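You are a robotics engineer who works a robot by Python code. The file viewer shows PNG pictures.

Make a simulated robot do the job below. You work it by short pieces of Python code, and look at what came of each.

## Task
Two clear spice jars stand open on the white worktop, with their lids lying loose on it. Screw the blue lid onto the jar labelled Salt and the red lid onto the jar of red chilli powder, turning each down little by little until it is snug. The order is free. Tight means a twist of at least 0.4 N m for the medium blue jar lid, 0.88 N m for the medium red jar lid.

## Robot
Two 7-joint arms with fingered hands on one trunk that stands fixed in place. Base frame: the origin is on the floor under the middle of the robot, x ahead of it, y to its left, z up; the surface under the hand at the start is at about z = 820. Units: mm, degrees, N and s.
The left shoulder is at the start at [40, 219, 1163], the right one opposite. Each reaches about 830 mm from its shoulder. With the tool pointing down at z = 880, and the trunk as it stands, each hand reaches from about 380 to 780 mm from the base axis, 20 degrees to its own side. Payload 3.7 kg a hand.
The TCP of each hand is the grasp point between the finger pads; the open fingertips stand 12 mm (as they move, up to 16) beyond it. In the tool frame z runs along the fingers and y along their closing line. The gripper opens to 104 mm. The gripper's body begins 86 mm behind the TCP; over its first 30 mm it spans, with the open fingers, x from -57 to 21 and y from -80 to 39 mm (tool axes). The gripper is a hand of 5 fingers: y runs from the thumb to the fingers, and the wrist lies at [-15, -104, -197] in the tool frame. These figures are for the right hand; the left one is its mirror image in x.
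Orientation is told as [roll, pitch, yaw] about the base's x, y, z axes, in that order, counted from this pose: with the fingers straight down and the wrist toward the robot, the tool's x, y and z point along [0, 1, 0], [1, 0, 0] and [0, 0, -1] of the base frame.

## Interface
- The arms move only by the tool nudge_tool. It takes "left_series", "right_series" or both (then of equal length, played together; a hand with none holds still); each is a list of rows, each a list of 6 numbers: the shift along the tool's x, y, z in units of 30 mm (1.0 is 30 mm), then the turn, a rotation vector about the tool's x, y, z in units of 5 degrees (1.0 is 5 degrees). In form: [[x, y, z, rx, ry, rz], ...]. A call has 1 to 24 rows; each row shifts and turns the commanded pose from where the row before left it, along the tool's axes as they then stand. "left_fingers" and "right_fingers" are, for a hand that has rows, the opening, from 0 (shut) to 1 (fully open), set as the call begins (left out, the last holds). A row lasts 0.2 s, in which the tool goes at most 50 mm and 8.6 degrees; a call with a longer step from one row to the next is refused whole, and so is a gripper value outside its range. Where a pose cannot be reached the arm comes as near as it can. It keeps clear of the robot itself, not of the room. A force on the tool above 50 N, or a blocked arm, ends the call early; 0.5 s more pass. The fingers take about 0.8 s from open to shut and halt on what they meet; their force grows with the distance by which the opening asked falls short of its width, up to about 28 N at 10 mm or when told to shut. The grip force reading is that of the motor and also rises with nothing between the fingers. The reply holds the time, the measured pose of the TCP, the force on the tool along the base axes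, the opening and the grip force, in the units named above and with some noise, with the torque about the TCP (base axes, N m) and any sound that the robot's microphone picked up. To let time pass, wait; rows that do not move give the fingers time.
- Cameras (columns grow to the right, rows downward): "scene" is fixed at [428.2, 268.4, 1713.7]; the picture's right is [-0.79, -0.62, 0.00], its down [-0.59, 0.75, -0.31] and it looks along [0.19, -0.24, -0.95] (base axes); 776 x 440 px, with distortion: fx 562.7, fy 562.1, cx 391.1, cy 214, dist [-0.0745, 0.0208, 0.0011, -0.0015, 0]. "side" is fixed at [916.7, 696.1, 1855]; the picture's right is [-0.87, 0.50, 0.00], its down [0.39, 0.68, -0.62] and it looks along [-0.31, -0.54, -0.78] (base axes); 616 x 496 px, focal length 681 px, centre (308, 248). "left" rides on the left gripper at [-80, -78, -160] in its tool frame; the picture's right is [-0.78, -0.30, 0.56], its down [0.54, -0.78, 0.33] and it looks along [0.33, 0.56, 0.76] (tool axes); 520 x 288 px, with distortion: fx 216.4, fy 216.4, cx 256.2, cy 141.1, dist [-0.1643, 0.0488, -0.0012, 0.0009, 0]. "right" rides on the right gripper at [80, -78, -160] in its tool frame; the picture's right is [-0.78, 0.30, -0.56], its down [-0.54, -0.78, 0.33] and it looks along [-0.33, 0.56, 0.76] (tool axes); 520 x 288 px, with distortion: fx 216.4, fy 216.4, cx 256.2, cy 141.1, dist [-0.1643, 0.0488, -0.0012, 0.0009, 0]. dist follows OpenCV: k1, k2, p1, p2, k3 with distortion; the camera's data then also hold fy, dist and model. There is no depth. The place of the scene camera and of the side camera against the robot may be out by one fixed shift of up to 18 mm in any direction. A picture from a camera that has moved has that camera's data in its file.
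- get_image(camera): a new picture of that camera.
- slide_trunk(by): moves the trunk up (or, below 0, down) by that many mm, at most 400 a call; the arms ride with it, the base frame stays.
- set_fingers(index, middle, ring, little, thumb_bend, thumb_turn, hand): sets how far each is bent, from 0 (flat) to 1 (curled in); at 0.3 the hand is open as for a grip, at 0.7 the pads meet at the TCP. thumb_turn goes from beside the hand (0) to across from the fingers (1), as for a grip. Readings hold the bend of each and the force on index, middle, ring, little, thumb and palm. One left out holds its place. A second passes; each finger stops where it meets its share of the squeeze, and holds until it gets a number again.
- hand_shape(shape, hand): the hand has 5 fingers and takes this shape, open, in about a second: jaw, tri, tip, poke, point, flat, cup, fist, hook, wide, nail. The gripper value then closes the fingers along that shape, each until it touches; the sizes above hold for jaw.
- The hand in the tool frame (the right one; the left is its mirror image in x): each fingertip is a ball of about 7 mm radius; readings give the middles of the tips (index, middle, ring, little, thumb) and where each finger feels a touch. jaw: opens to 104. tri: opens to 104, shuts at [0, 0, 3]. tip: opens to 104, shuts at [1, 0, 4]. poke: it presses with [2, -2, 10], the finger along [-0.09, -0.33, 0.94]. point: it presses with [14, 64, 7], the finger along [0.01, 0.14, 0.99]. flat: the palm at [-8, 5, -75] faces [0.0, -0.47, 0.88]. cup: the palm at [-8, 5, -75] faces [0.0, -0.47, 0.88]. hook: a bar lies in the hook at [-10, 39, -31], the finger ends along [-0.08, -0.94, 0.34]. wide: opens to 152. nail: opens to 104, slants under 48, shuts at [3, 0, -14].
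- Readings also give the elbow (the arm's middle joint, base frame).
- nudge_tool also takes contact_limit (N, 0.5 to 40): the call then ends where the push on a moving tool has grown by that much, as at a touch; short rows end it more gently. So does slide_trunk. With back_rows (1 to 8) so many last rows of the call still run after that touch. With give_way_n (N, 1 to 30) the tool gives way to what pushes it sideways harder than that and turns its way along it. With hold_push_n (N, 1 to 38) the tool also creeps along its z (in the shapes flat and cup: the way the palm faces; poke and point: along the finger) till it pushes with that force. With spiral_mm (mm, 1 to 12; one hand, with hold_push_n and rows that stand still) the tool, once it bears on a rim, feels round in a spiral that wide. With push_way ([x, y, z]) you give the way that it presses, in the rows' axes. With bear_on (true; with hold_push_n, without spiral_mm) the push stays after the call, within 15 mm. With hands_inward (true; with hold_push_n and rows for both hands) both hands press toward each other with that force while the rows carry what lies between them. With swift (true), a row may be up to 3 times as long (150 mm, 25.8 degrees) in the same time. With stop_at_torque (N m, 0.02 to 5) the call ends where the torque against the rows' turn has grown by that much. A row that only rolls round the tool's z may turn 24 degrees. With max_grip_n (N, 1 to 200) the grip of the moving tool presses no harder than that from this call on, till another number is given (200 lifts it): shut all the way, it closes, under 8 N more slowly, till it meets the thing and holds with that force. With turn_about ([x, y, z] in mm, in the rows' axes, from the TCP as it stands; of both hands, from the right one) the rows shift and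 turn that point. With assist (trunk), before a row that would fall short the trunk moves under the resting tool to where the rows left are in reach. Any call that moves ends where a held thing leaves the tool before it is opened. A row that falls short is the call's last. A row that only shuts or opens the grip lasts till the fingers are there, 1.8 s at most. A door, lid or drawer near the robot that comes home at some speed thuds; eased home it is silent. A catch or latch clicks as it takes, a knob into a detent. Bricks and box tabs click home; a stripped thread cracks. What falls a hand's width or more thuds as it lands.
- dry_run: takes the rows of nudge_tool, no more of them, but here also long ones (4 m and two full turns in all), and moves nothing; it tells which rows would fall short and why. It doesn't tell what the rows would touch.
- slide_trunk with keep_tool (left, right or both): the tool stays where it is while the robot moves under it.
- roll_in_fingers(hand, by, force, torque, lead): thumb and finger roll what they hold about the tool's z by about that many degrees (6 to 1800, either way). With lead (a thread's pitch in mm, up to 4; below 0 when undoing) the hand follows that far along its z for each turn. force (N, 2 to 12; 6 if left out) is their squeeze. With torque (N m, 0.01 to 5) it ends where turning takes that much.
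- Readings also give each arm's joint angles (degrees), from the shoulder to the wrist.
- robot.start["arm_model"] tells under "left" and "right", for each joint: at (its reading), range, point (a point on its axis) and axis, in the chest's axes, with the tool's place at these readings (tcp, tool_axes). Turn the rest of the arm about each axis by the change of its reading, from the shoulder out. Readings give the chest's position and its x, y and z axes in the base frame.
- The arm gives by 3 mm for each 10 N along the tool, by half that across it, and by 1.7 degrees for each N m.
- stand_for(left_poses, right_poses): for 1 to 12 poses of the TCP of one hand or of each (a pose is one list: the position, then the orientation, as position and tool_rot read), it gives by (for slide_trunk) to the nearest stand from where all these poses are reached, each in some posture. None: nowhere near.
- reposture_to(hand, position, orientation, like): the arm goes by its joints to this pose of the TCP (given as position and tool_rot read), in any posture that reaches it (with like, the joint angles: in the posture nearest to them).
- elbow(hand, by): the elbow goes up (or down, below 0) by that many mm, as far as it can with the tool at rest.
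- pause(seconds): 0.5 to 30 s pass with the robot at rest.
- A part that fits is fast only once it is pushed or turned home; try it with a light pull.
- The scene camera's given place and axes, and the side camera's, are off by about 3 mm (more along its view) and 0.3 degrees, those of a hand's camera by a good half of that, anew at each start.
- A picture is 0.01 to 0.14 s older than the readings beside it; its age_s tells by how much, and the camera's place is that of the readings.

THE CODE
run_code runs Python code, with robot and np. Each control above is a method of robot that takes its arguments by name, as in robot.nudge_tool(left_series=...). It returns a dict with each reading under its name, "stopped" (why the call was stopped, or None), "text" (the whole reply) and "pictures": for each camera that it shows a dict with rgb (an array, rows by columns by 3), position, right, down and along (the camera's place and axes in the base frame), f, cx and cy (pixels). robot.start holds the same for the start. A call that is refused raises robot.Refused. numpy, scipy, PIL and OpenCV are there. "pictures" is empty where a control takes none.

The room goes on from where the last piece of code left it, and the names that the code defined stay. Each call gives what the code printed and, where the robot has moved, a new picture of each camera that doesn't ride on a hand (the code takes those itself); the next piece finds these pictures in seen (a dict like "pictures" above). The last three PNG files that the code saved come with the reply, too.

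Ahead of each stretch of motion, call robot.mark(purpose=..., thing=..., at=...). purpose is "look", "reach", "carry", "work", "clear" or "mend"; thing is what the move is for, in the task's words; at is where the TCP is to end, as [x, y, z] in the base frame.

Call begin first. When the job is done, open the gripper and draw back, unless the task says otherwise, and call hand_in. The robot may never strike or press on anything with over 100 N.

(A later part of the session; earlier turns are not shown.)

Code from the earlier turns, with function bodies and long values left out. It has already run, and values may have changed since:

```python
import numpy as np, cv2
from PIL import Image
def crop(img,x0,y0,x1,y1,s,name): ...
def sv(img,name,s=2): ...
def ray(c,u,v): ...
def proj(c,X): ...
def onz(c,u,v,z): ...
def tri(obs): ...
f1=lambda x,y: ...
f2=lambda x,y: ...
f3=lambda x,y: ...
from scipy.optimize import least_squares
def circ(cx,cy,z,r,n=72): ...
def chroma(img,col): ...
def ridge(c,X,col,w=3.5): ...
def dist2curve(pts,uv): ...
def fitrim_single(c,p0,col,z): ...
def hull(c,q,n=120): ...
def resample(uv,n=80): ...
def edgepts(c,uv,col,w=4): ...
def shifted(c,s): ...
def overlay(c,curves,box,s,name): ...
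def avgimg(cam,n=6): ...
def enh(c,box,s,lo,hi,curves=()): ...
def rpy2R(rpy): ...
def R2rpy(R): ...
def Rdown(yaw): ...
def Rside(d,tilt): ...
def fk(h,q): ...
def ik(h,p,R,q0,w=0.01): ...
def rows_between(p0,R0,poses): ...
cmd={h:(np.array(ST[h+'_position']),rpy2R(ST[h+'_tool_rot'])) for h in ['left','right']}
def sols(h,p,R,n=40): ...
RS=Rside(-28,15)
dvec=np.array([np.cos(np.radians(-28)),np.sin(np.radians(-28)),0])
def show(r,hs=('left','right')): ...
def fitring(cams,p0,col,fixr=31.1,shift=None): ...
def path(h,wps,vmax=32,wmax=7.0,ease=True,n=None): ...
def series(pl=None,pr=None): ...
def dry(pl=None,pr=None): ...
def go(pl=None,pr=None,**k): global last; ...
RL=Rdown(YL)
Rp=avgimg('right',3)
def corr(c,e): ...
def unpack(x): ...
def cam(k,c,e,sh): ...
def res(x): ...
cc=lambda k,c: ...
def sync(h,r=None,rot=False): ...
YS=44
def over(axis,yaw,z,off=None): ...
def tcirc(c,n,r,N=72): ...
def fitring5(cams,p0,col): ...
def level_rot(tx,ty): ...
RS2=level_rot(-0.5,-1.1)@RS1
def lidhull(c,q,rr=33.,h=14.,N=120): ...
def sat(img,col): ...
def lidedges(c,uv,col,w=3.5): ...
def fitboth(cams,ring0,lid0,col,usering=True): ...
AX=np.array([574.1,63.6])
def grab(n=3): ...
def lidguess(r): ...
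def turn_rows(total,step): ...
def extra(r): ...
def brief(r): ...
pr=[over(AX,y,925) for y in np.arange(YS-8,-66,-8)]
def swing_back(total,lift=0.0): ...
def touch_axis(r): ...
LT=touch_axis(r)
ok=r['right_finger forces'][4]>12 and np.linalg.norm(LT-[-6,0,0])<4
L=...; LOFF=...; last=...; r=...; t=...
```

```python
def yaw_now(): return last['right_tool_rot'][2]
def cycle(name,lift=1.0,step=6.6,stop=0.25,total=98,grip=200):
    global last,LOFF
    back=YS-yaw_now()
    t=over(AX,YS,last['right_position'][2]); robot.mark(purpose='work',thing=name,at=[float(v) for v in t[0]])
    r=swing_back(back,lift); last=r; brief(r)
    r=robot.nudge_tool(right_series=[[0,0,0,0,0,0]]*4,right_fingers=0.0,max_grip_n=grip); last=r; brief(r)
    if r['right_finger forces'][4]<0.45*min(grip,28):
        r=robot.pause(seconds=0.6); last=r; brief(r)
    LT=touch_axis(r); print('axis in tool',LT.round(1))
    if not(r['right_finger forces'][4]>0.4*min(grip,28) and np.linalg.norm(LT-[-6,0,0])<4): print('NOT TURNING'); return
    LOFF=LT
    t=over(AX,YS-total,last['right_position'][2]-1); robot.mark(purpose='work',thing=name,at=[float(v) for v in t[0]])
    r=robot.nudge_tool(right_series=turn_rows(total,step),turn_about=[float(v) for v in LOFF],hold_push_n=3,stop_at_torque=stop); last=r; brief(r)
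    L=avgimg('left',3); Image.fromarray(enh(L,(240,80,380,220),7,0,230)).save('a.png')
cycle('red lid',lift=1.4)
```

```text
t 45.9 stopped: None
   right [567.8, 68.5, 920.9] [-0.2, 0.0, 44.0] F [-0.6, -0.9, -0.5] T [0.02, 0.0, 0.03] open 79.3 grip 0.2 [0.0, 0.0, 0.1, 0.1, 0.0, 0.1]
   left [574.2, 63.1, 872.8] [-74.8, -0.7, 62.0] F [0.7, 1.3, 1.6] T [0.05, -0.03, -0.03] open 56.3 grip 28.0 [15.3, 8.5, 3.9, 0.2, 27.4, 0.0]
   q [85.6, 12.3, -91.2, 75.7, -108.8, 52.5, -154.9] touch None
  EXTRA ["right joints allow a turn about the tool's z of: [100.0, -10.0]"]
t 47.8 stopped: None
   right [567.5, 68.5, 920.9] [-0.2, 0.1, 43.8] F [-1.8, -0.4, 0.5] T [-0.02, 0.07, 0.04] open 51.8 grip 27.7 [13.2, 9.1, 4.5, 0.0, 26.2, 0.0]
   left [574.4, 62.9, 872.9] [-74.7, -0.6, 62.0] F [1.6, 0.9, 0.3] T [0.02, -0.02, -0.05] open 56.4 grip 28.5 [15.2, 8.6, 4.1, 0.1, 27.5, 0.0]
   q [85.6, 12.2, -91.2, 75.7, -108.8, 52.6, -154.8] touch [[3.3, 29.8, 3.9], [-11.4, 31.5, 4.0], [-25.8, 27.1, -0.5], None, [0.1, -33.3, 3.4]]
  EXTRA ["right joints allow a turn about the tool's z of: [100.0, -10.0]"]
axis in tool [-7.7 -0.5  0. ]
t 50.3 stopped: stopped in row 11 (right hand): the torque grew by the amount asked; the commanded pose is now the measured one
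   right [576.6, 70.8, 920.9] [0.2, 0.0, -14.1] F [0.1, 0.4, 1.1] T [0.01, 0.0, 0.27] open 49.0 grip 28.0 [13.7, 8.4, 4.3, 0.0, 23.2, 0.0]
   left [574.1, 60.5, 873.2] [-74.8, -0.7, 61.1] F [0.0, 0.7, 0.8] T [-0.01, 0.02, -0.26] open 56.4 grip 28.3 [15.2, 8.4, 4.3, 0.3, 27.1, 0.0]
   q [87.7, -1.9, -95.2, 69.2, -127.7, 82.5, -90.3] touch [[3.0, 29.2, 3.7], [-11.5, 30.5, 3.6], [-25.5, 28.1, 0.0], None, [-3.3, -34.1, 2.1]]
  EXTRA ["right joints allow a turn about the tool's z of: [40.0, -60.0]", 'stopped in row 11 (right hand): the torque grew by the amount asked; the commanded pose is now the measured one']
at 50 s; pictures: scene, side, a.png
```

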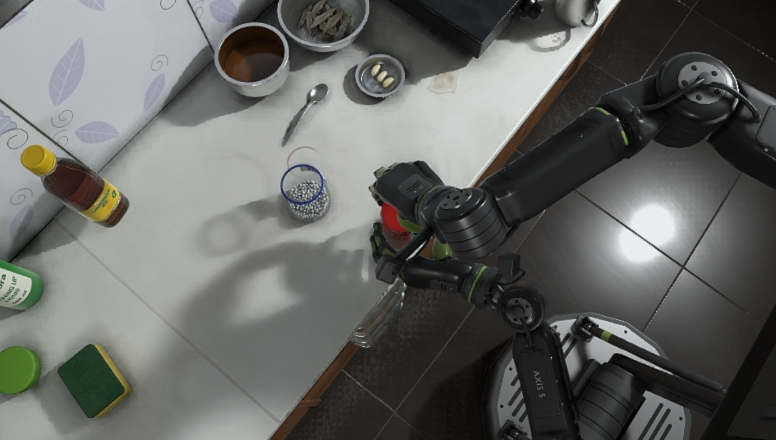

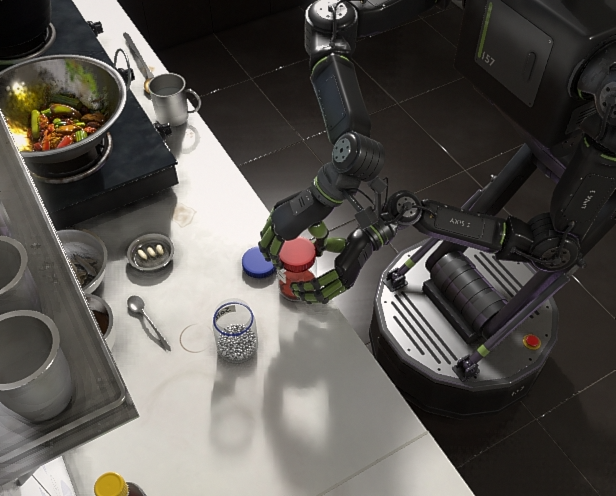

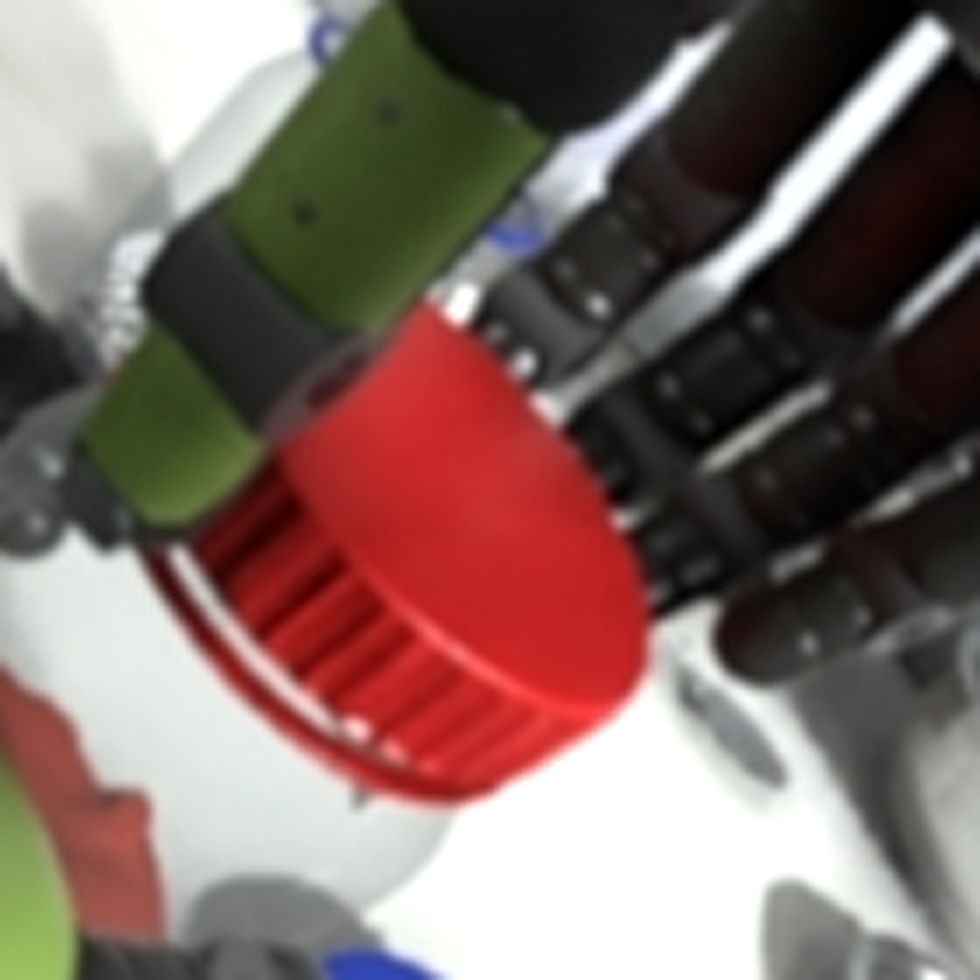

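```python
t=over(AX,-40,920.5); robot.mark(purpose='work',thing='red lid',at=[float(v) for v in t[0]])
r=robot.nudge_tool(right_series=turn_rows(38,2.0),turn_about=[float(v) for v in LOFF],hold_push_n=3,stop_at_torque=0.74); last=r; brief(r)
print(r['left_touch'])
L=avgimg('left',3); Image.fromarray(enh(L,(240,80,380,220),7,0,230)).save('a.png')
```

```text
t 54.6 stopped: stopped in row 10 (right hand): the torque grew by the amount asked; the commanded pose is now the measured one
   right [579.1, 71.5, 919.5] [-0.1, 0.0, -28.4] F [-0.6, -1.5, 1.2] T [-0.08, -0.01, 0.8] open 47.4 grip 27.9 [14.1, 9.4, 4.7, 0.0, 21.3, 0.0]
   left [572.6, 60.9, 873.3] [-74.8, -0.6, 58.5] F [0.5, 2.0, 0.6] T [0.0, -0.02, -0.79] open 55.4 grip 28.0 [16.2, 8.9, 3.9, 0.2, 27.5, 0.0]
   q [87.5, -7.8, -95.2, 60.3, -126.6, 89.7, -81.5] touch [[4.3, 28.6, 4.3], [-11.5, 31.6, 3.3], [-25.8, 27.4, 0.4], None, [0.5, -31.9, 2.6]]
  EXTRA ["right joints allow a turn about the tool's z of: [20.0, -80.0]", 'stopped in row 10 (right hand): the torque grew by the amount asked; the commanded pose is now the measured one']
[[-5.7, 34.5, 3.7], [9.8, 35.4, 4.4], [27.8, 35.1, 0.1], None, [-0.5, -34.2, 2.9]]
at 55 s; pictures: scene, side, a.png
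```

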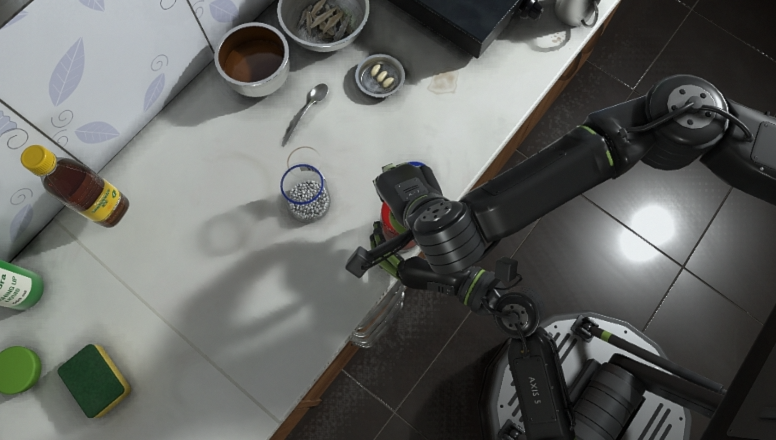

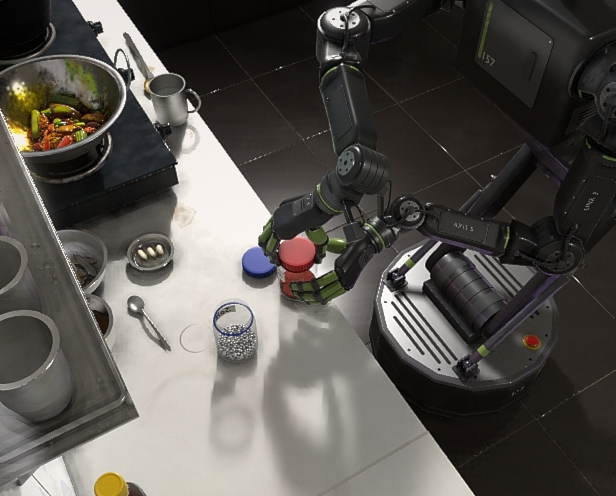

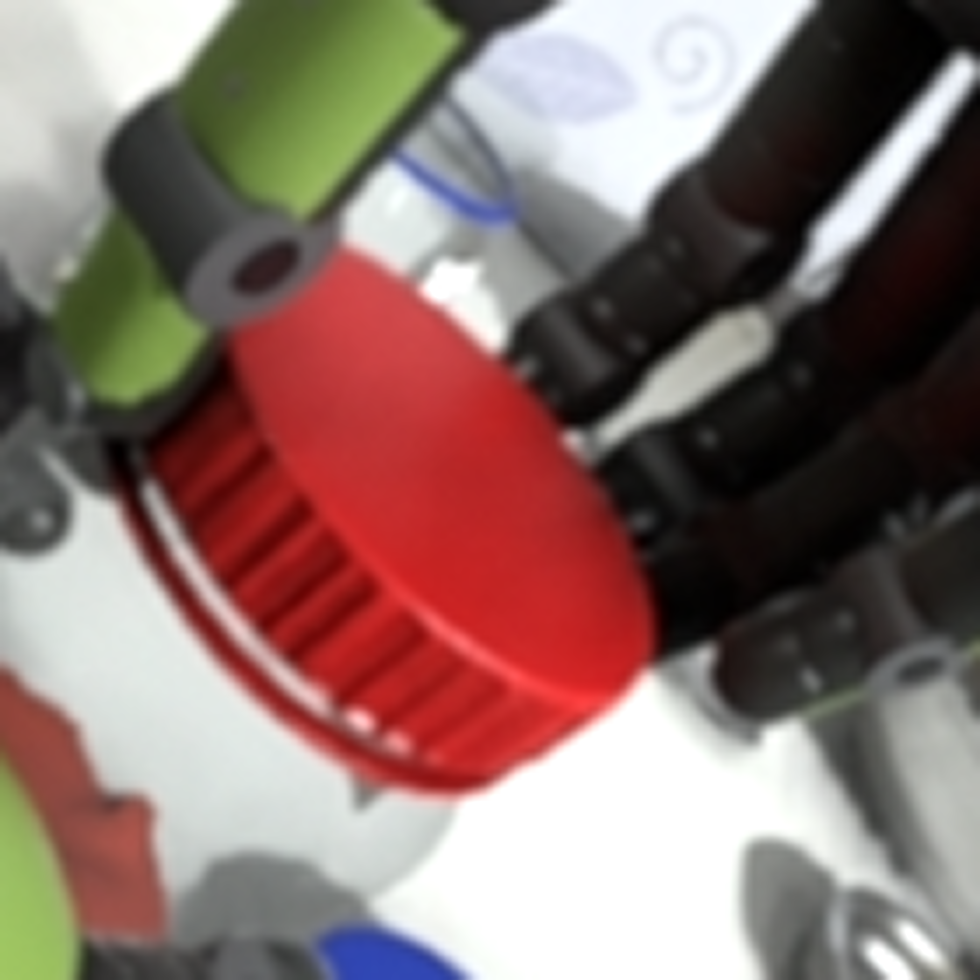

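```python
r=robot.nudge_tool(right_series=turn_rows(4,1.34)+[[0,0,0,0,0,0]]*2,turn_about=[float(v) for v in LOFF],stop_at_torque=0.45); last=r; brief(r)
L=avgimg('left',3); Image.fromarray(enh(L,(240,80,380,220),7,0,230)).save('a.png')
```

```text
t 55.7 stopped: None
   right [578.1, 69.8, 919.3] [0.0, 0.2, -31.9] F [1.6, -0.3, 0.6] T [-0.09, -0.11, 1.0] open 47.4 grip 28.2 [14.5, 10.8, 6.2, 0.0, 22.4, 0.0]
   left [573.1, 59.8, 871.9] [-74.9, -0.5, 58.2] F [-1.9, 1.6, -0.1] T [0.04, -0.05, -0.97] open 56.1 grip 28.3 [15.6, 8.6, 4.0, 0.3, 28.7, 0.0]
   q [87.4, -8.9, -95.0, 58.5, -126.3, 91.3, -79.2] touch [[3.9, 28.0, 3.7], [-11.7, 32.1, 4.3], [-25.4, 28.9, 0.2], None, [0.6, -32.0, 2.3]]
  EXTRA ["right joints allow a turn about the tool's z of: [20.0, -80.0]"]
at 56 s; pictures: scene, side, a.png
```

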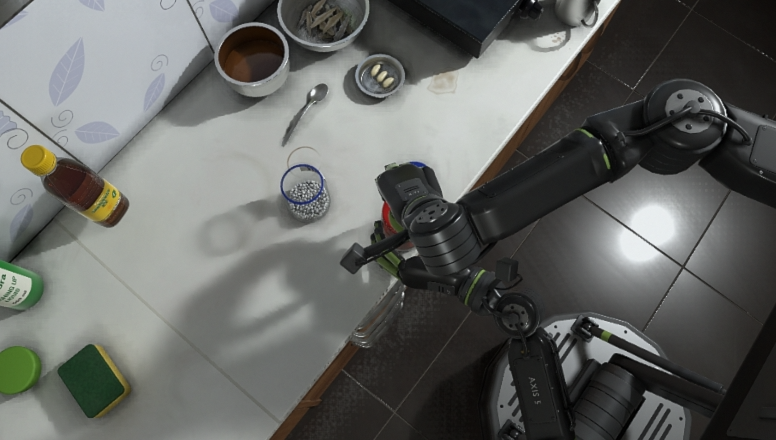

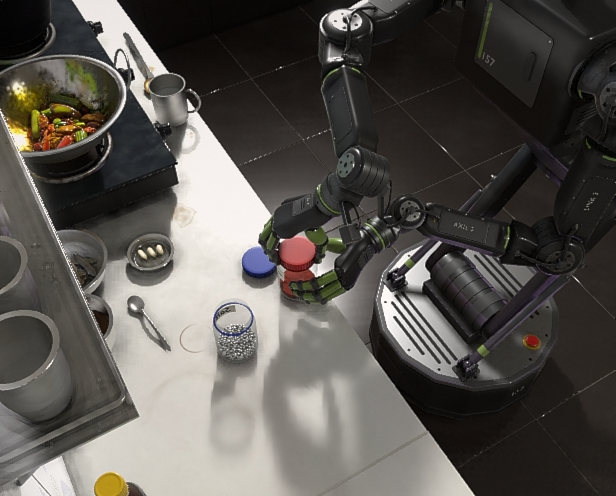

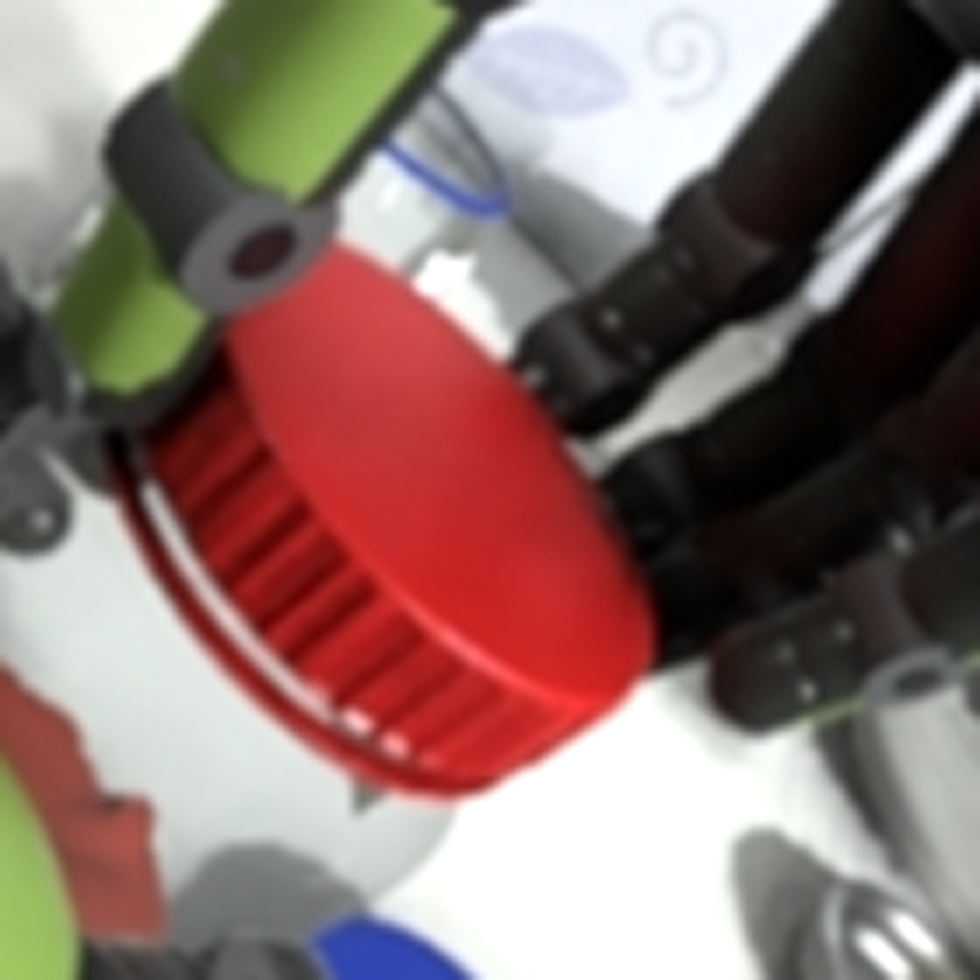

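```python
sync('right',rot=False); cmd['right']=(cmd['right'][0],Rdown(-33.6))
p0=cmd['right'][0]
pr=[cmd['right']]+path('right',[(p0+[0,0,22],Rdown(-33)),(p0+[4,-14,48],Rdown(-26))],vmax=16)
robot.mark(purpose='clear',thing='red lid',at=[float(v) for v in pr[-1][0]])
r=go(pr=pr,right_fingers=0.83); show(r,['left'])
cams=grab()
Image.fromarray(enh(cams['left'],(240,80,380,220),7,0,230)).save('a.png')
c=cams['left']; q=np.array([573.5,63.5,924,0,0.])
for it in range(3):
    E=lidedges(c,lidhull(c,q,33,18),'r'); s=least_squares(lambda q:np.r_[dist2curve(E,lidhull(c,q,33,18)),q[3:]/30],q,loss='soft_l1',f_scale=.3); q=s.x
print('lid+collar',q.round(1),len(E))
Image.fromarray(np.hstack([enh(cams['scene'],(365,180,445,260),9,0,200),enh(cams['side'],(260,225,340,305),9,0,230)])).save('c.png')
Image.fromarray(enh(cams['right'],(170,110,300,240),8,0,200)).save('b.png')
```

```text
t 58.7 stopped: None
right pos [583.6, 58.7, 967.8] rot [-0.2, 0.1, -26.3] F [0.0, -0.4, -0.4] T [-0.01, 0.0, 0.03] open 85.6 grip 0.0 ff [0.0, 0.0, 0.1, 0.1, 0.1, 0.1]
    q [92.4, -4.5, -92.6, 64.0, -123.5, 91.7, -85.3] elbow [352.2, -176.3, 1172.2] tips [[6.1, 50.5, 3.9], [-11.1, 49.9, 4.1], [-28.9, 51.2, -0.8], [-41.9, 46.9, -13.8], [-0.2, -51.7, 3.1]]
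  EXTRA ["right joints allow a turn about the tool's z of: [30.0, -70.0]"]
t 58.7 stopped: None
left pos [574.1, 61.4, 872.3] rot [-74.9, -0.6, 59.9] F [-0.2, -0.5, 1.7] T [0.0, 0.02, 0.0] open 56.1 grip 28.1 ff [14.0, 8.2, 4.3, 0.0, 27.0, 0.0]
    q [11.2, 5.2, -35.1, 98.8, -50.6, -51.6, 140.6] elbow [118.0, 236.5, 853.5] tips [[-4.2, 38.4, 4.9], [10.1, 38.5, 3.8], [26.8, 37.7, 0.0], [42.1, 34.3, -12.3], [0.9, -39.6, 3.3]]
lid+collar [ 5.721e+02  6.050e+01  9.264e+02 -1.300e+00  2.000e-01] 89
at 59 s; pictures: scene, side, a.png, c.png, b.png
```

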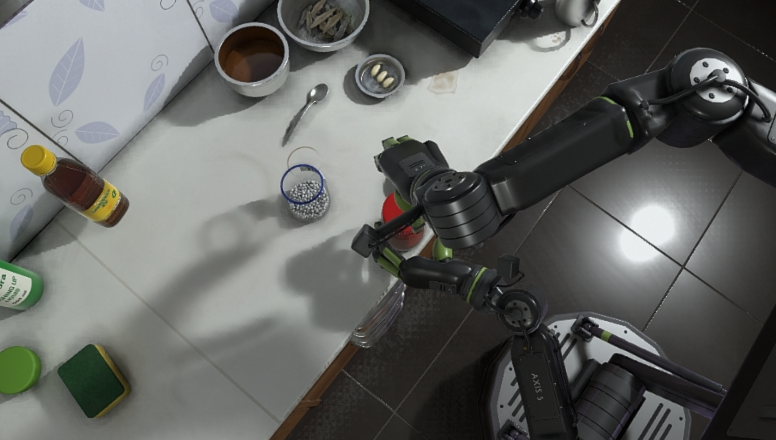

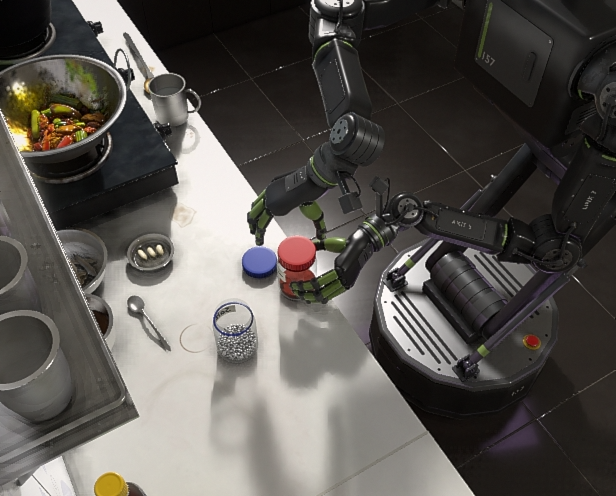

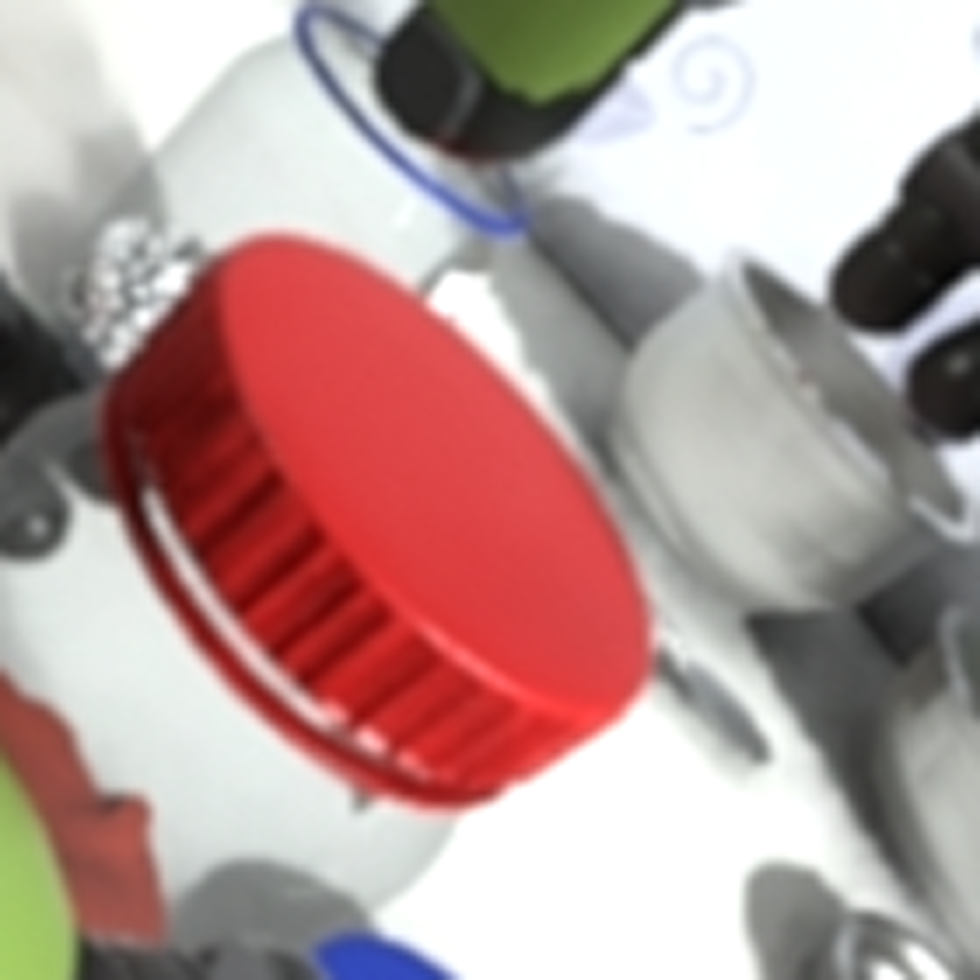

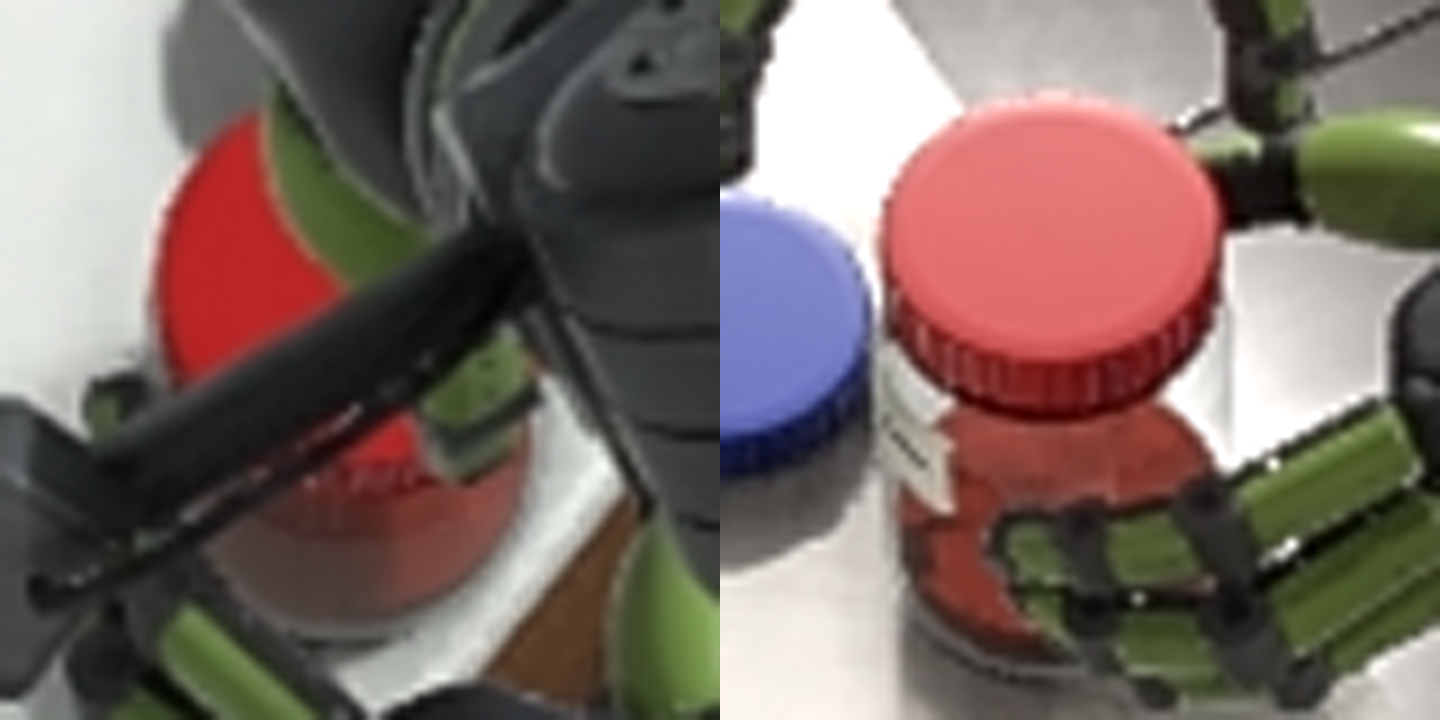

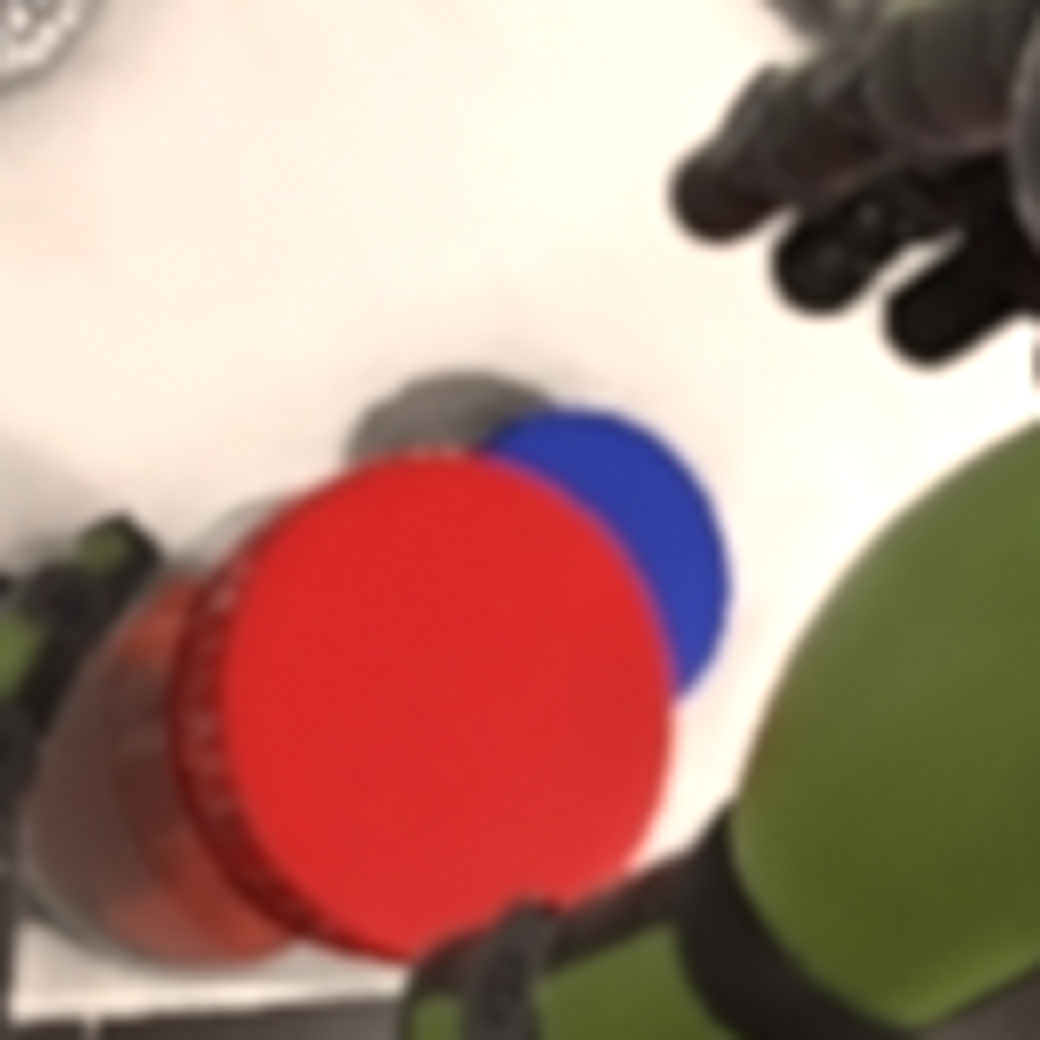

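```python
sync('left',rot=True); sync('right',rot=True)
p0=cmd['left'][0]
pl=path('left',[(p0+[1,5,10],cmd['left'][1]),([584,100,885],RS2),([630,196,885],RS2),([698,274,882],RS2),([702.5,278.5,875],RS2)],vmax=22)
pl+=[(np.array([702.5,278.5,z]),RS2) for z in (873.2,872.0)]
BL=np.array([610.9,-16.2]); YB=20; LOFF=np.array([-6.,0,0])
t=over(BL,YB,875)
pr=path('right',[([603,5,958],Rdown(0)),(t[0]+[0,0,40],Rdown(YB-4)),t],vmax=14,wmax=4,n=len(pl))
print(len(pl),[np.round(p[0]).tolist() for p in pr][::3],[np.round(p[0]).tolist() for p in pl][::3]); dry(pl,pr)
robot.mark(purpose='carry',thing='jar of red chilli powder (left hand), while the right hand reaches for the blue lid',at=[702.5,278.5,872.])
r=go(pl,pr)
Rb=cc('right',avgimg('right',3)); sv(Rb['rgb'],'r.png',3)
```

```text
18 [[585.0, 54.0, 968.0], [592.0, 35.0, 966.0], [599.0, 15.0, 962.0], [605.0, -1.0, 951.0], [609.0, -10.0, 918.0], [609.0, -11.0, 890.0]] [[575.0, 66.0, 882.0], [587.0, 107.0, 885.0], [610.0, 161.0, 885.0], [643.0, 214.0, 885.0], [681.0, 256.0, 884.0], [702.0, 278.0, 875.0]]
every row is in reach
left fingertips at the last pose, as now bent (base frame): [[724.0, 309.0, 876.0], [721.0, 312.0, 861.0], [713.0, 315.0, 846.0], [698.0, 318.0, 835.0], [685.0, 241.0, 870.0]]
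right fingertips at the last pose, as now bent (base frame): [[655.0, 10.0, 871.0], [660.0, -6.0, 871.0], [667.0, -22.0, 875.0], [668.0, -36.0, 889.0], [562.0, -30.0, 872.0]]
t 62.7 stopped: None
left pos [702.8, 278.2, 873.2] rot [-74.9, -0.7, 62.3] F [-0.2, -0.5, 1.7] T [0.05, -0.04, 0.0] open 56.6 grip 28.0 ff [15.7, 7.8, 3.4, 0.1, 27.0, 0.0]
    q [27.5, 23.5, -23.3, 74.9, -27.6, -28.7, 140.1] elbow [192.0, 336.5, 907.0] tips [[-5.5, 38.2, 3.7], [10.6, 37.8, 3.8], [26.8, 37.7, 0.0], [43.1, 32.8, -12.0], [-0.8, -40.4, 2.5]]
right pos [610.1, -12.8, 875.3] rot [0.2, -0.1, 19.9] F [-0.3, 0.2, 0.2] T [0.01, 0.02, -0.01] open 85.6 grip 0.2 ff [0.0, 0.1, 0.0, 0.1, 0.0, 0.0]
    q [83.1, 18.3, -95.7, 75.9, -122.3, 53.4, -130.2] elbow [345.0, -299.0, 1121.6] tips [[6.1, 50.5, 3.9], [-11.1, 49.9, 4.1], [-28.9, 51.2, -0.8], [-41.9, 46.9, -13.8], [-0.2, -51.7, 3.1]]
  EXTRA ["left joints allow a turn about the tool's z of: [10.0, -150.0]", "right joints allow a turn about the tool's z of: [90.0, -20.0]"]
at 63 s; pictures: scene, side, r.png
```

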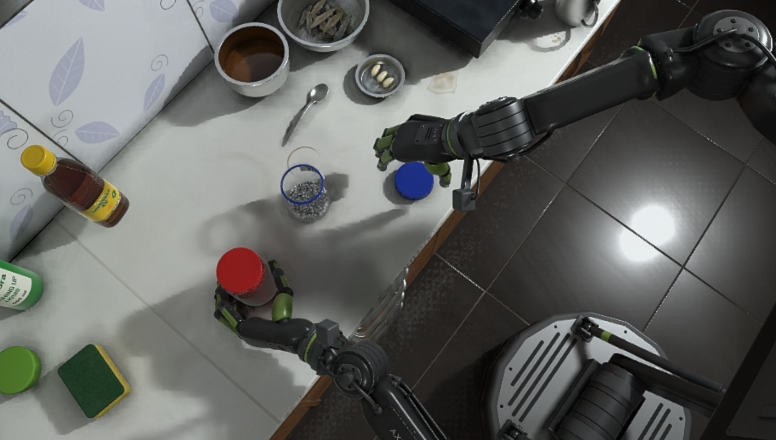

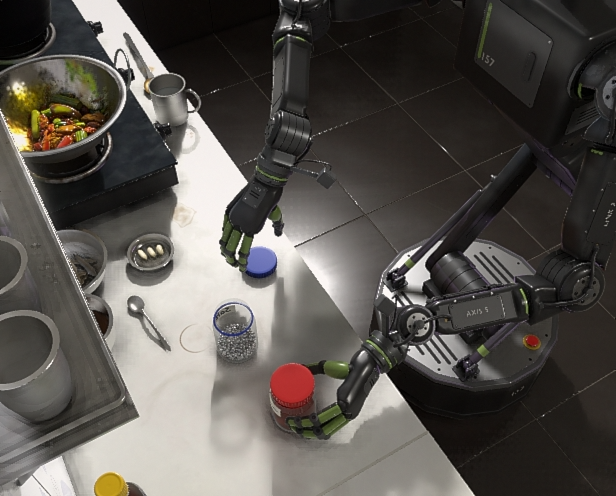

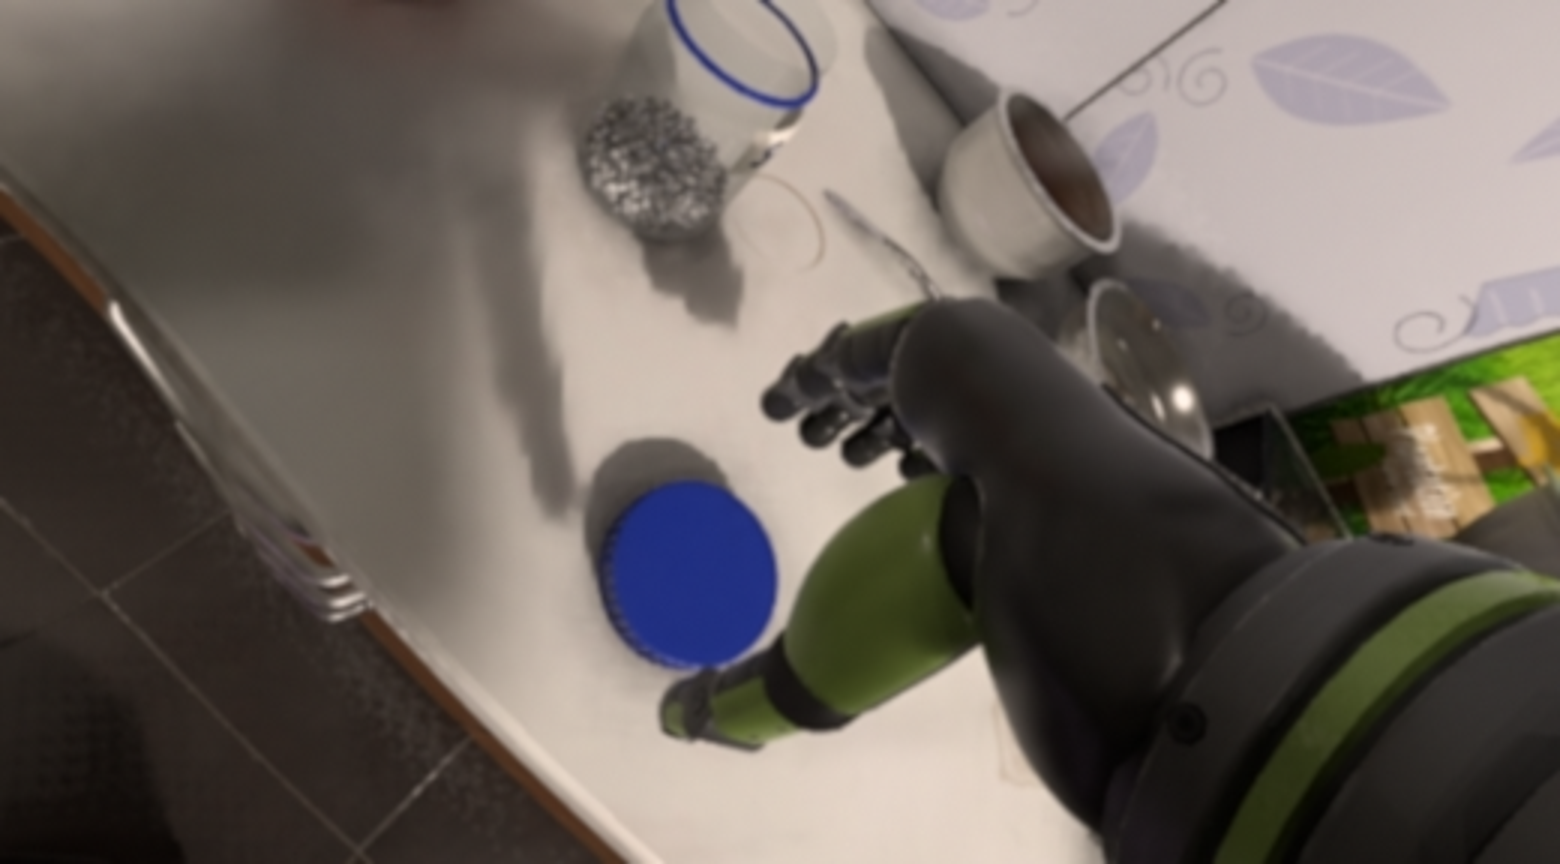

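```python
q=np.array([610.9,-16.2,834.6,0,0.])
for it in range(3):
    E=lidedges(Rb,lidhull(Rb,q),'b'); s=least_squares(lambda v:dist2curve(E,lidhull(Rb,np.r_[v[:2],q[2:]],v[2])),np.r_[q[:2],33],loss='soft_l1',f_scale=.3); q[:2]=s.x[:2]
print('blue lid',s.x.round(1),len(E),np.std(s.fun))
c=cc('right',Rp); q2=np.array([610.5,163,834.6,0,0.])
for it in range(3):
    E=lidedges(c,lidhull(c,q2),'r'); s2=least_squares(lambda v:dist2curve(E,lidhull(c,np.r_[v[:2],q2[2:]],v[2])),np.r_[q2[:2],33],loss='soft_l1',f_scale=.3); q2[:2]=s2.x[:2]
print('red lid then',s2.x.round(1),'(gripped centre was',(np.array([608.4,168.3,0])+RL@[-6.3,0.3,0]).round(1),')')
BL=q[:2].copy()
if np.linalg.norm(BL-[610.9,-16.2])<4:
    sync('left'); sync('right',rot=True)
    p0=cmd['left'][0]; SJ=np.array([726.3,120.6,872.3])
    pl=[cmd['left']]*4+path('left',[(p0-55*dvec+[0,0,3],RS),([612,315,882],RS),([598,245,884],RS),([612,186,882],RS),(SJ-80*dvec+[0,0,4],RS)],vmax=26)
    t=over(BL,YB,833.4,np.array([-5.,0,0]))
    pr=path('right',[(t[0]+[0,0,18],t[1]),t],vmax=7)
    print(len(pl),len(pr),t[0]); dry(pl,pr)
    robot.mark(purpose='reach',thing='blue lid (right hand) and jar labelled Salt (left hand, after letting go of the chilli jar)',at=[float(v) for v in t[0]])
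    r=go(pl,pr,left_fingers=1.0)
    Ls=cc('left',avgimg('left',3)); sv(Ls['rgb'],'l.png',3)
    Rb2=cc('right',avgimg('right',2)); sv(Rb2['rgb'],'r.png',2)
    print(fitring5([Ls],[726,120.6,907],'b'))
```

```text
blue lid [609.7 -18.4  33.1] 82 0.7249118883949586
red lid then [610.6 162.1  33. ] (gripped centre was [611.8 163.    0. ] )
18 8 [607.98989663 -13.66208655 833.4       ]
every row is in reach
left fingertips at the last pose, as now bent (base frame): [[677.0, 188.0, 880.0], [673.0, 191.0, 863.0], [666.0, 194.0, 849.0], [650.0, 197.0, 836.0], [638.0, 121.0, 875.0]]
right fingertips at the last pose, as now bent (base frame): [[653.0, 10.0, 829.0], [658.0, -7.0, 829.0], [665.0, -22.0, 833.0], [666.0, -37.0, 847.0], [560.0, -31.0, 830.0]]
t 66.9 stopped: None
left pos [654.0, 157.5, 876.2] rot [-74.8, -0.1, 62.0] F [0.3, 0.5, -0.3] T [0.01, 0.01, 0.03] open 102.6 grip 0.1 ff [0.0, 0.1, 0.1, 0.1, 0.1, 0.1]
    q [21.2, 13.3, -28.1, 87.8, -38.3, -43.2, 140.9] elbow [169.2, 281.6, 878.6] tips [[-5.8, 56.2, 3.9], [10.8, 59.4, 3.3], [26.9, 59.4, 0.1], [41.9, 57.1, -18.7], [0.2, -60.6, 0.7]]
right pos [607.9, -14.1, 833.0] rot [-0.2, -0.1, 20.3] F [-0.6, -0.4, -0.2] T [0.0, 0.05, 0.02] open 85.6 grip 0.0 ff [0.0, 0.1, 0.1, 0.0, 0.0, 0.0]
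    q [79.1, 17.1, -97.5, 73.2, -126.1, 49.6, -129.3] elbow [342.2, -294.8, 1099.1] tips [[6.1, 50.5, 3.9], [-11.1, 49.9, 4.1], [-28.9, 51.2, -0.8], [-41.9, 46.9, -13.8], [-0.2, -51.7, 3.1]]
  EXTRA ["left joints allow a turn about the tool's z of: [50.0, -220.0]", "right joints allow a turn about the tool's z of: [90.0, -20.0]"]
(array([ 7.2747e+02,  1.2134e+02,  9.0535e+02,  3.8000e-01, -4.0000e-02]), np.float64(0.07), [68])
at 67 s; pictures: scene, side, l.png, r.png
```

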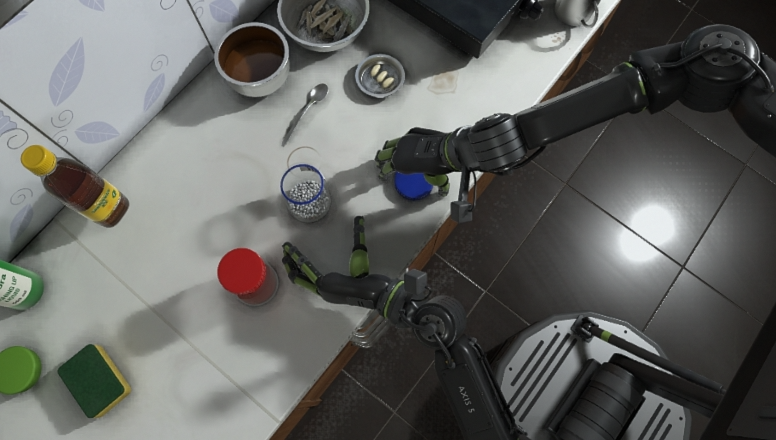

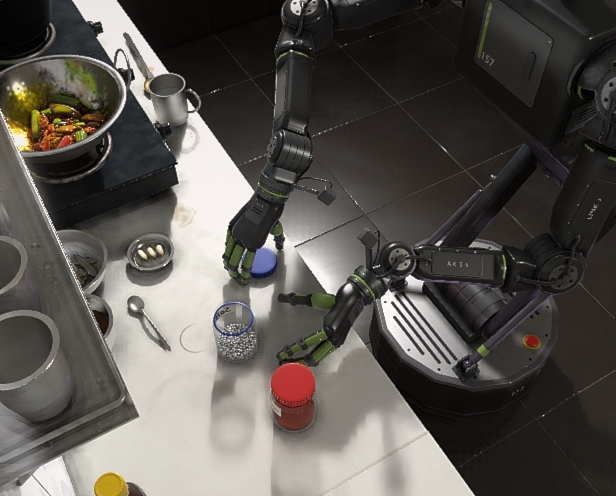

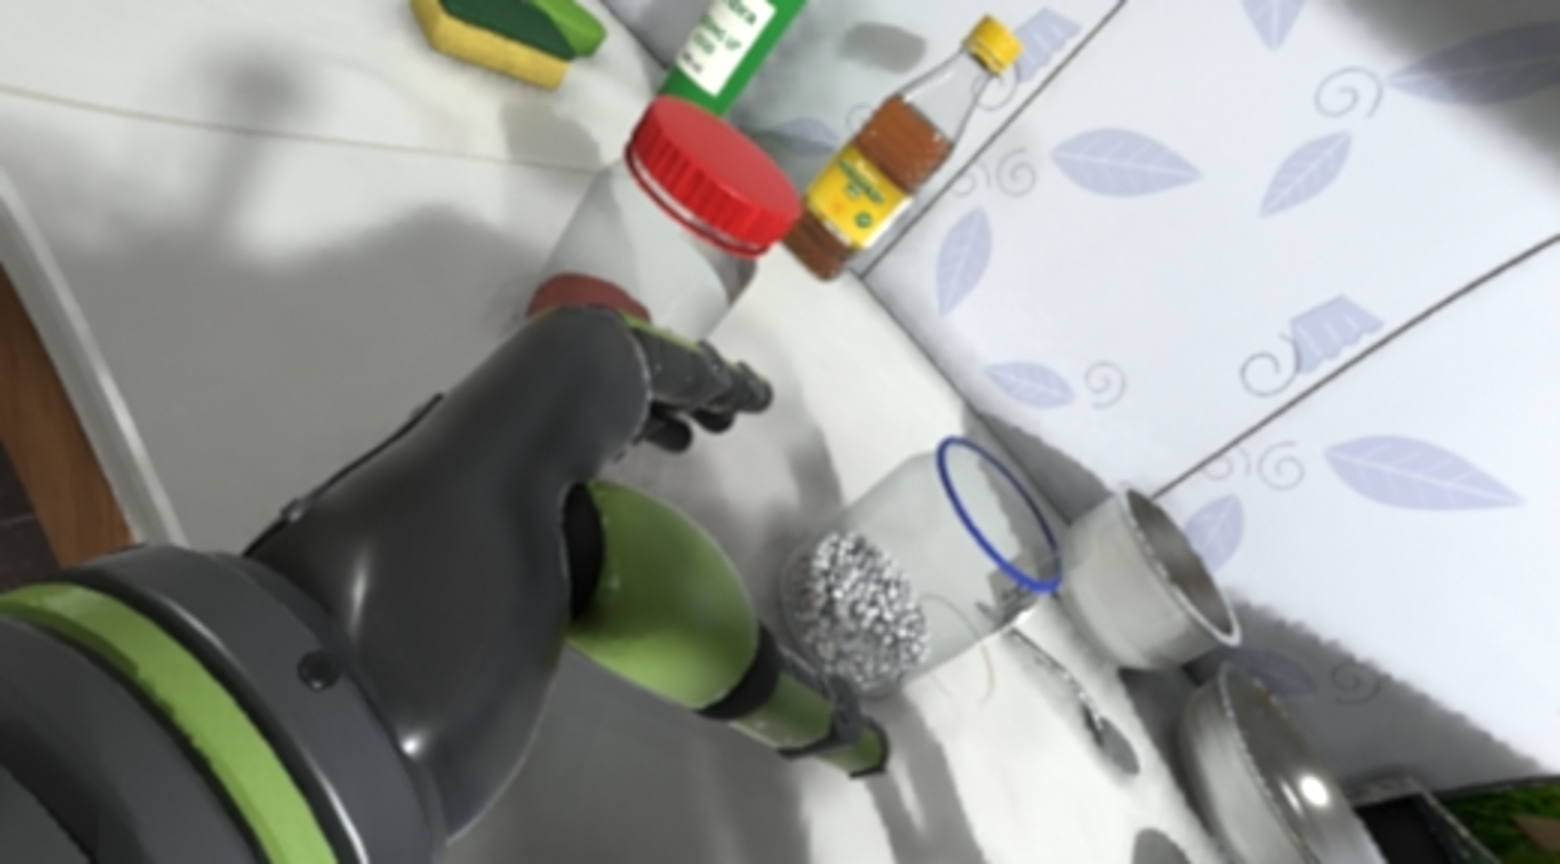

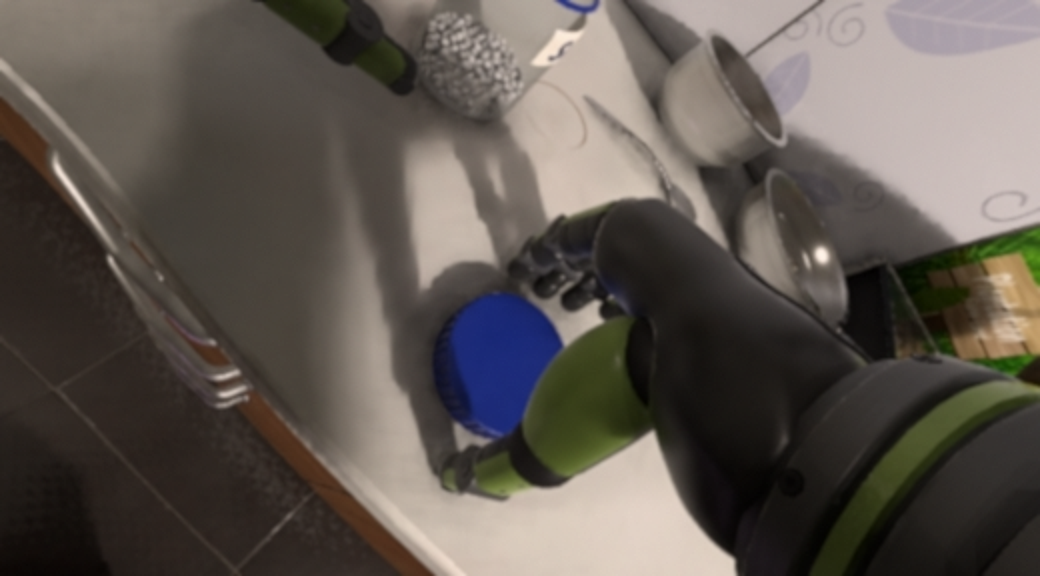

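```python
sync('left'); sync('right')
SJ=np.array([726.8,120.9,872.2])
pl=path('left',[(SJ-35*dvec+[0,0,1],RS),(SJ,RS)],vmax=11,n=11)
pr=[cmd['right']]*len(pl)
robot.mark(purpose='reach',thing='jar labelled Salt (left hand), while the right hand grips the blue lid',at=[float(v) for v in SJ])
r=go(pl,pr,right_fingers=0.0,max_grip_n=20)
print(r.get('right_touch'))
Ls2=cc('left',avgimg('left',3)); sv(Ls2['rgb'],'l.png',3)
Rb3=cc('right',avgimg('right',2)); sv(Rb3['rgb'],'r.png',2)
rs=fitring5([Ls2],[727,121,906],'b'); print(rs, 'in tool-ish',(rs[0][:3]-r['left_position'])@dvec,(rs[0][:3]-r['left_position'])@RS[:,1])
```

```text
t 69.9 stopped: None
left pos [726.6, 121.3, 871.5] rot [-74.8, -0.1, 62.0] F [0.0, 0.0, -0.3] T [0.03, 0.0, 0.02] open 102.6 grip 0.1 ff [0.1, 0.0, 0.0, 0.0, 0.0, 0.1]
    q [34.0, 3.8, -28.2, 64.7, -46.0, -36.8, 147.4] elbow [232.7, 230.7, 906.2] tips [[-5.8, 56.2, 3.9], [10.8, 59.4, 3.3], [26.9, 59.4, 0.1], [41.9, 57.1, -18.7], [0.2, -60.6, 0.7]]
right pos [607.9, -14.3, 832.9] rot [-0.2, -0.1, 20.3] F [0.5, 0.3, 0.6] T [0.0, 0.02, 0.02] open 56.3 grip 19.8 ff [10.2, 6.4, 2.2, 0.1, 18.5, 0.0]
    q [79.1, 17.1, -97.5, 73.3, -126.1, 49.6, -129.1] elbow [343.7, -292.8, 1103.5] tips [[6.4, 38.5, 3.5], [-10.9, 40.4, 4.3], [-27.2, 33.1, 0.1], [-42.0, 37.2, -12.0], [1.7, -34.7, 2.9]]
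  EXTRA ["left joints allow a turn about the tool's z of: [30.0, -160.0]", "right joints allow a turn about the tool's z of: [90.0, -20.0]"]
[[6.2, 33.7, 4.6], [-10.1, 35.1, 3.4], [-23.7, 29.3, -0.2], None, [0.0, -30.9, 2.6]]
(array([7.2630e+02, 1.2023e+02, 9.0639e+02, 5.0000e-01, 3.0000e-01]), np.float64(0.08), [72]) in tool-ish 0.23745029432316164 -1.0855953931948452
at 70 s; pictures: scene, side, l.png, r.png
```

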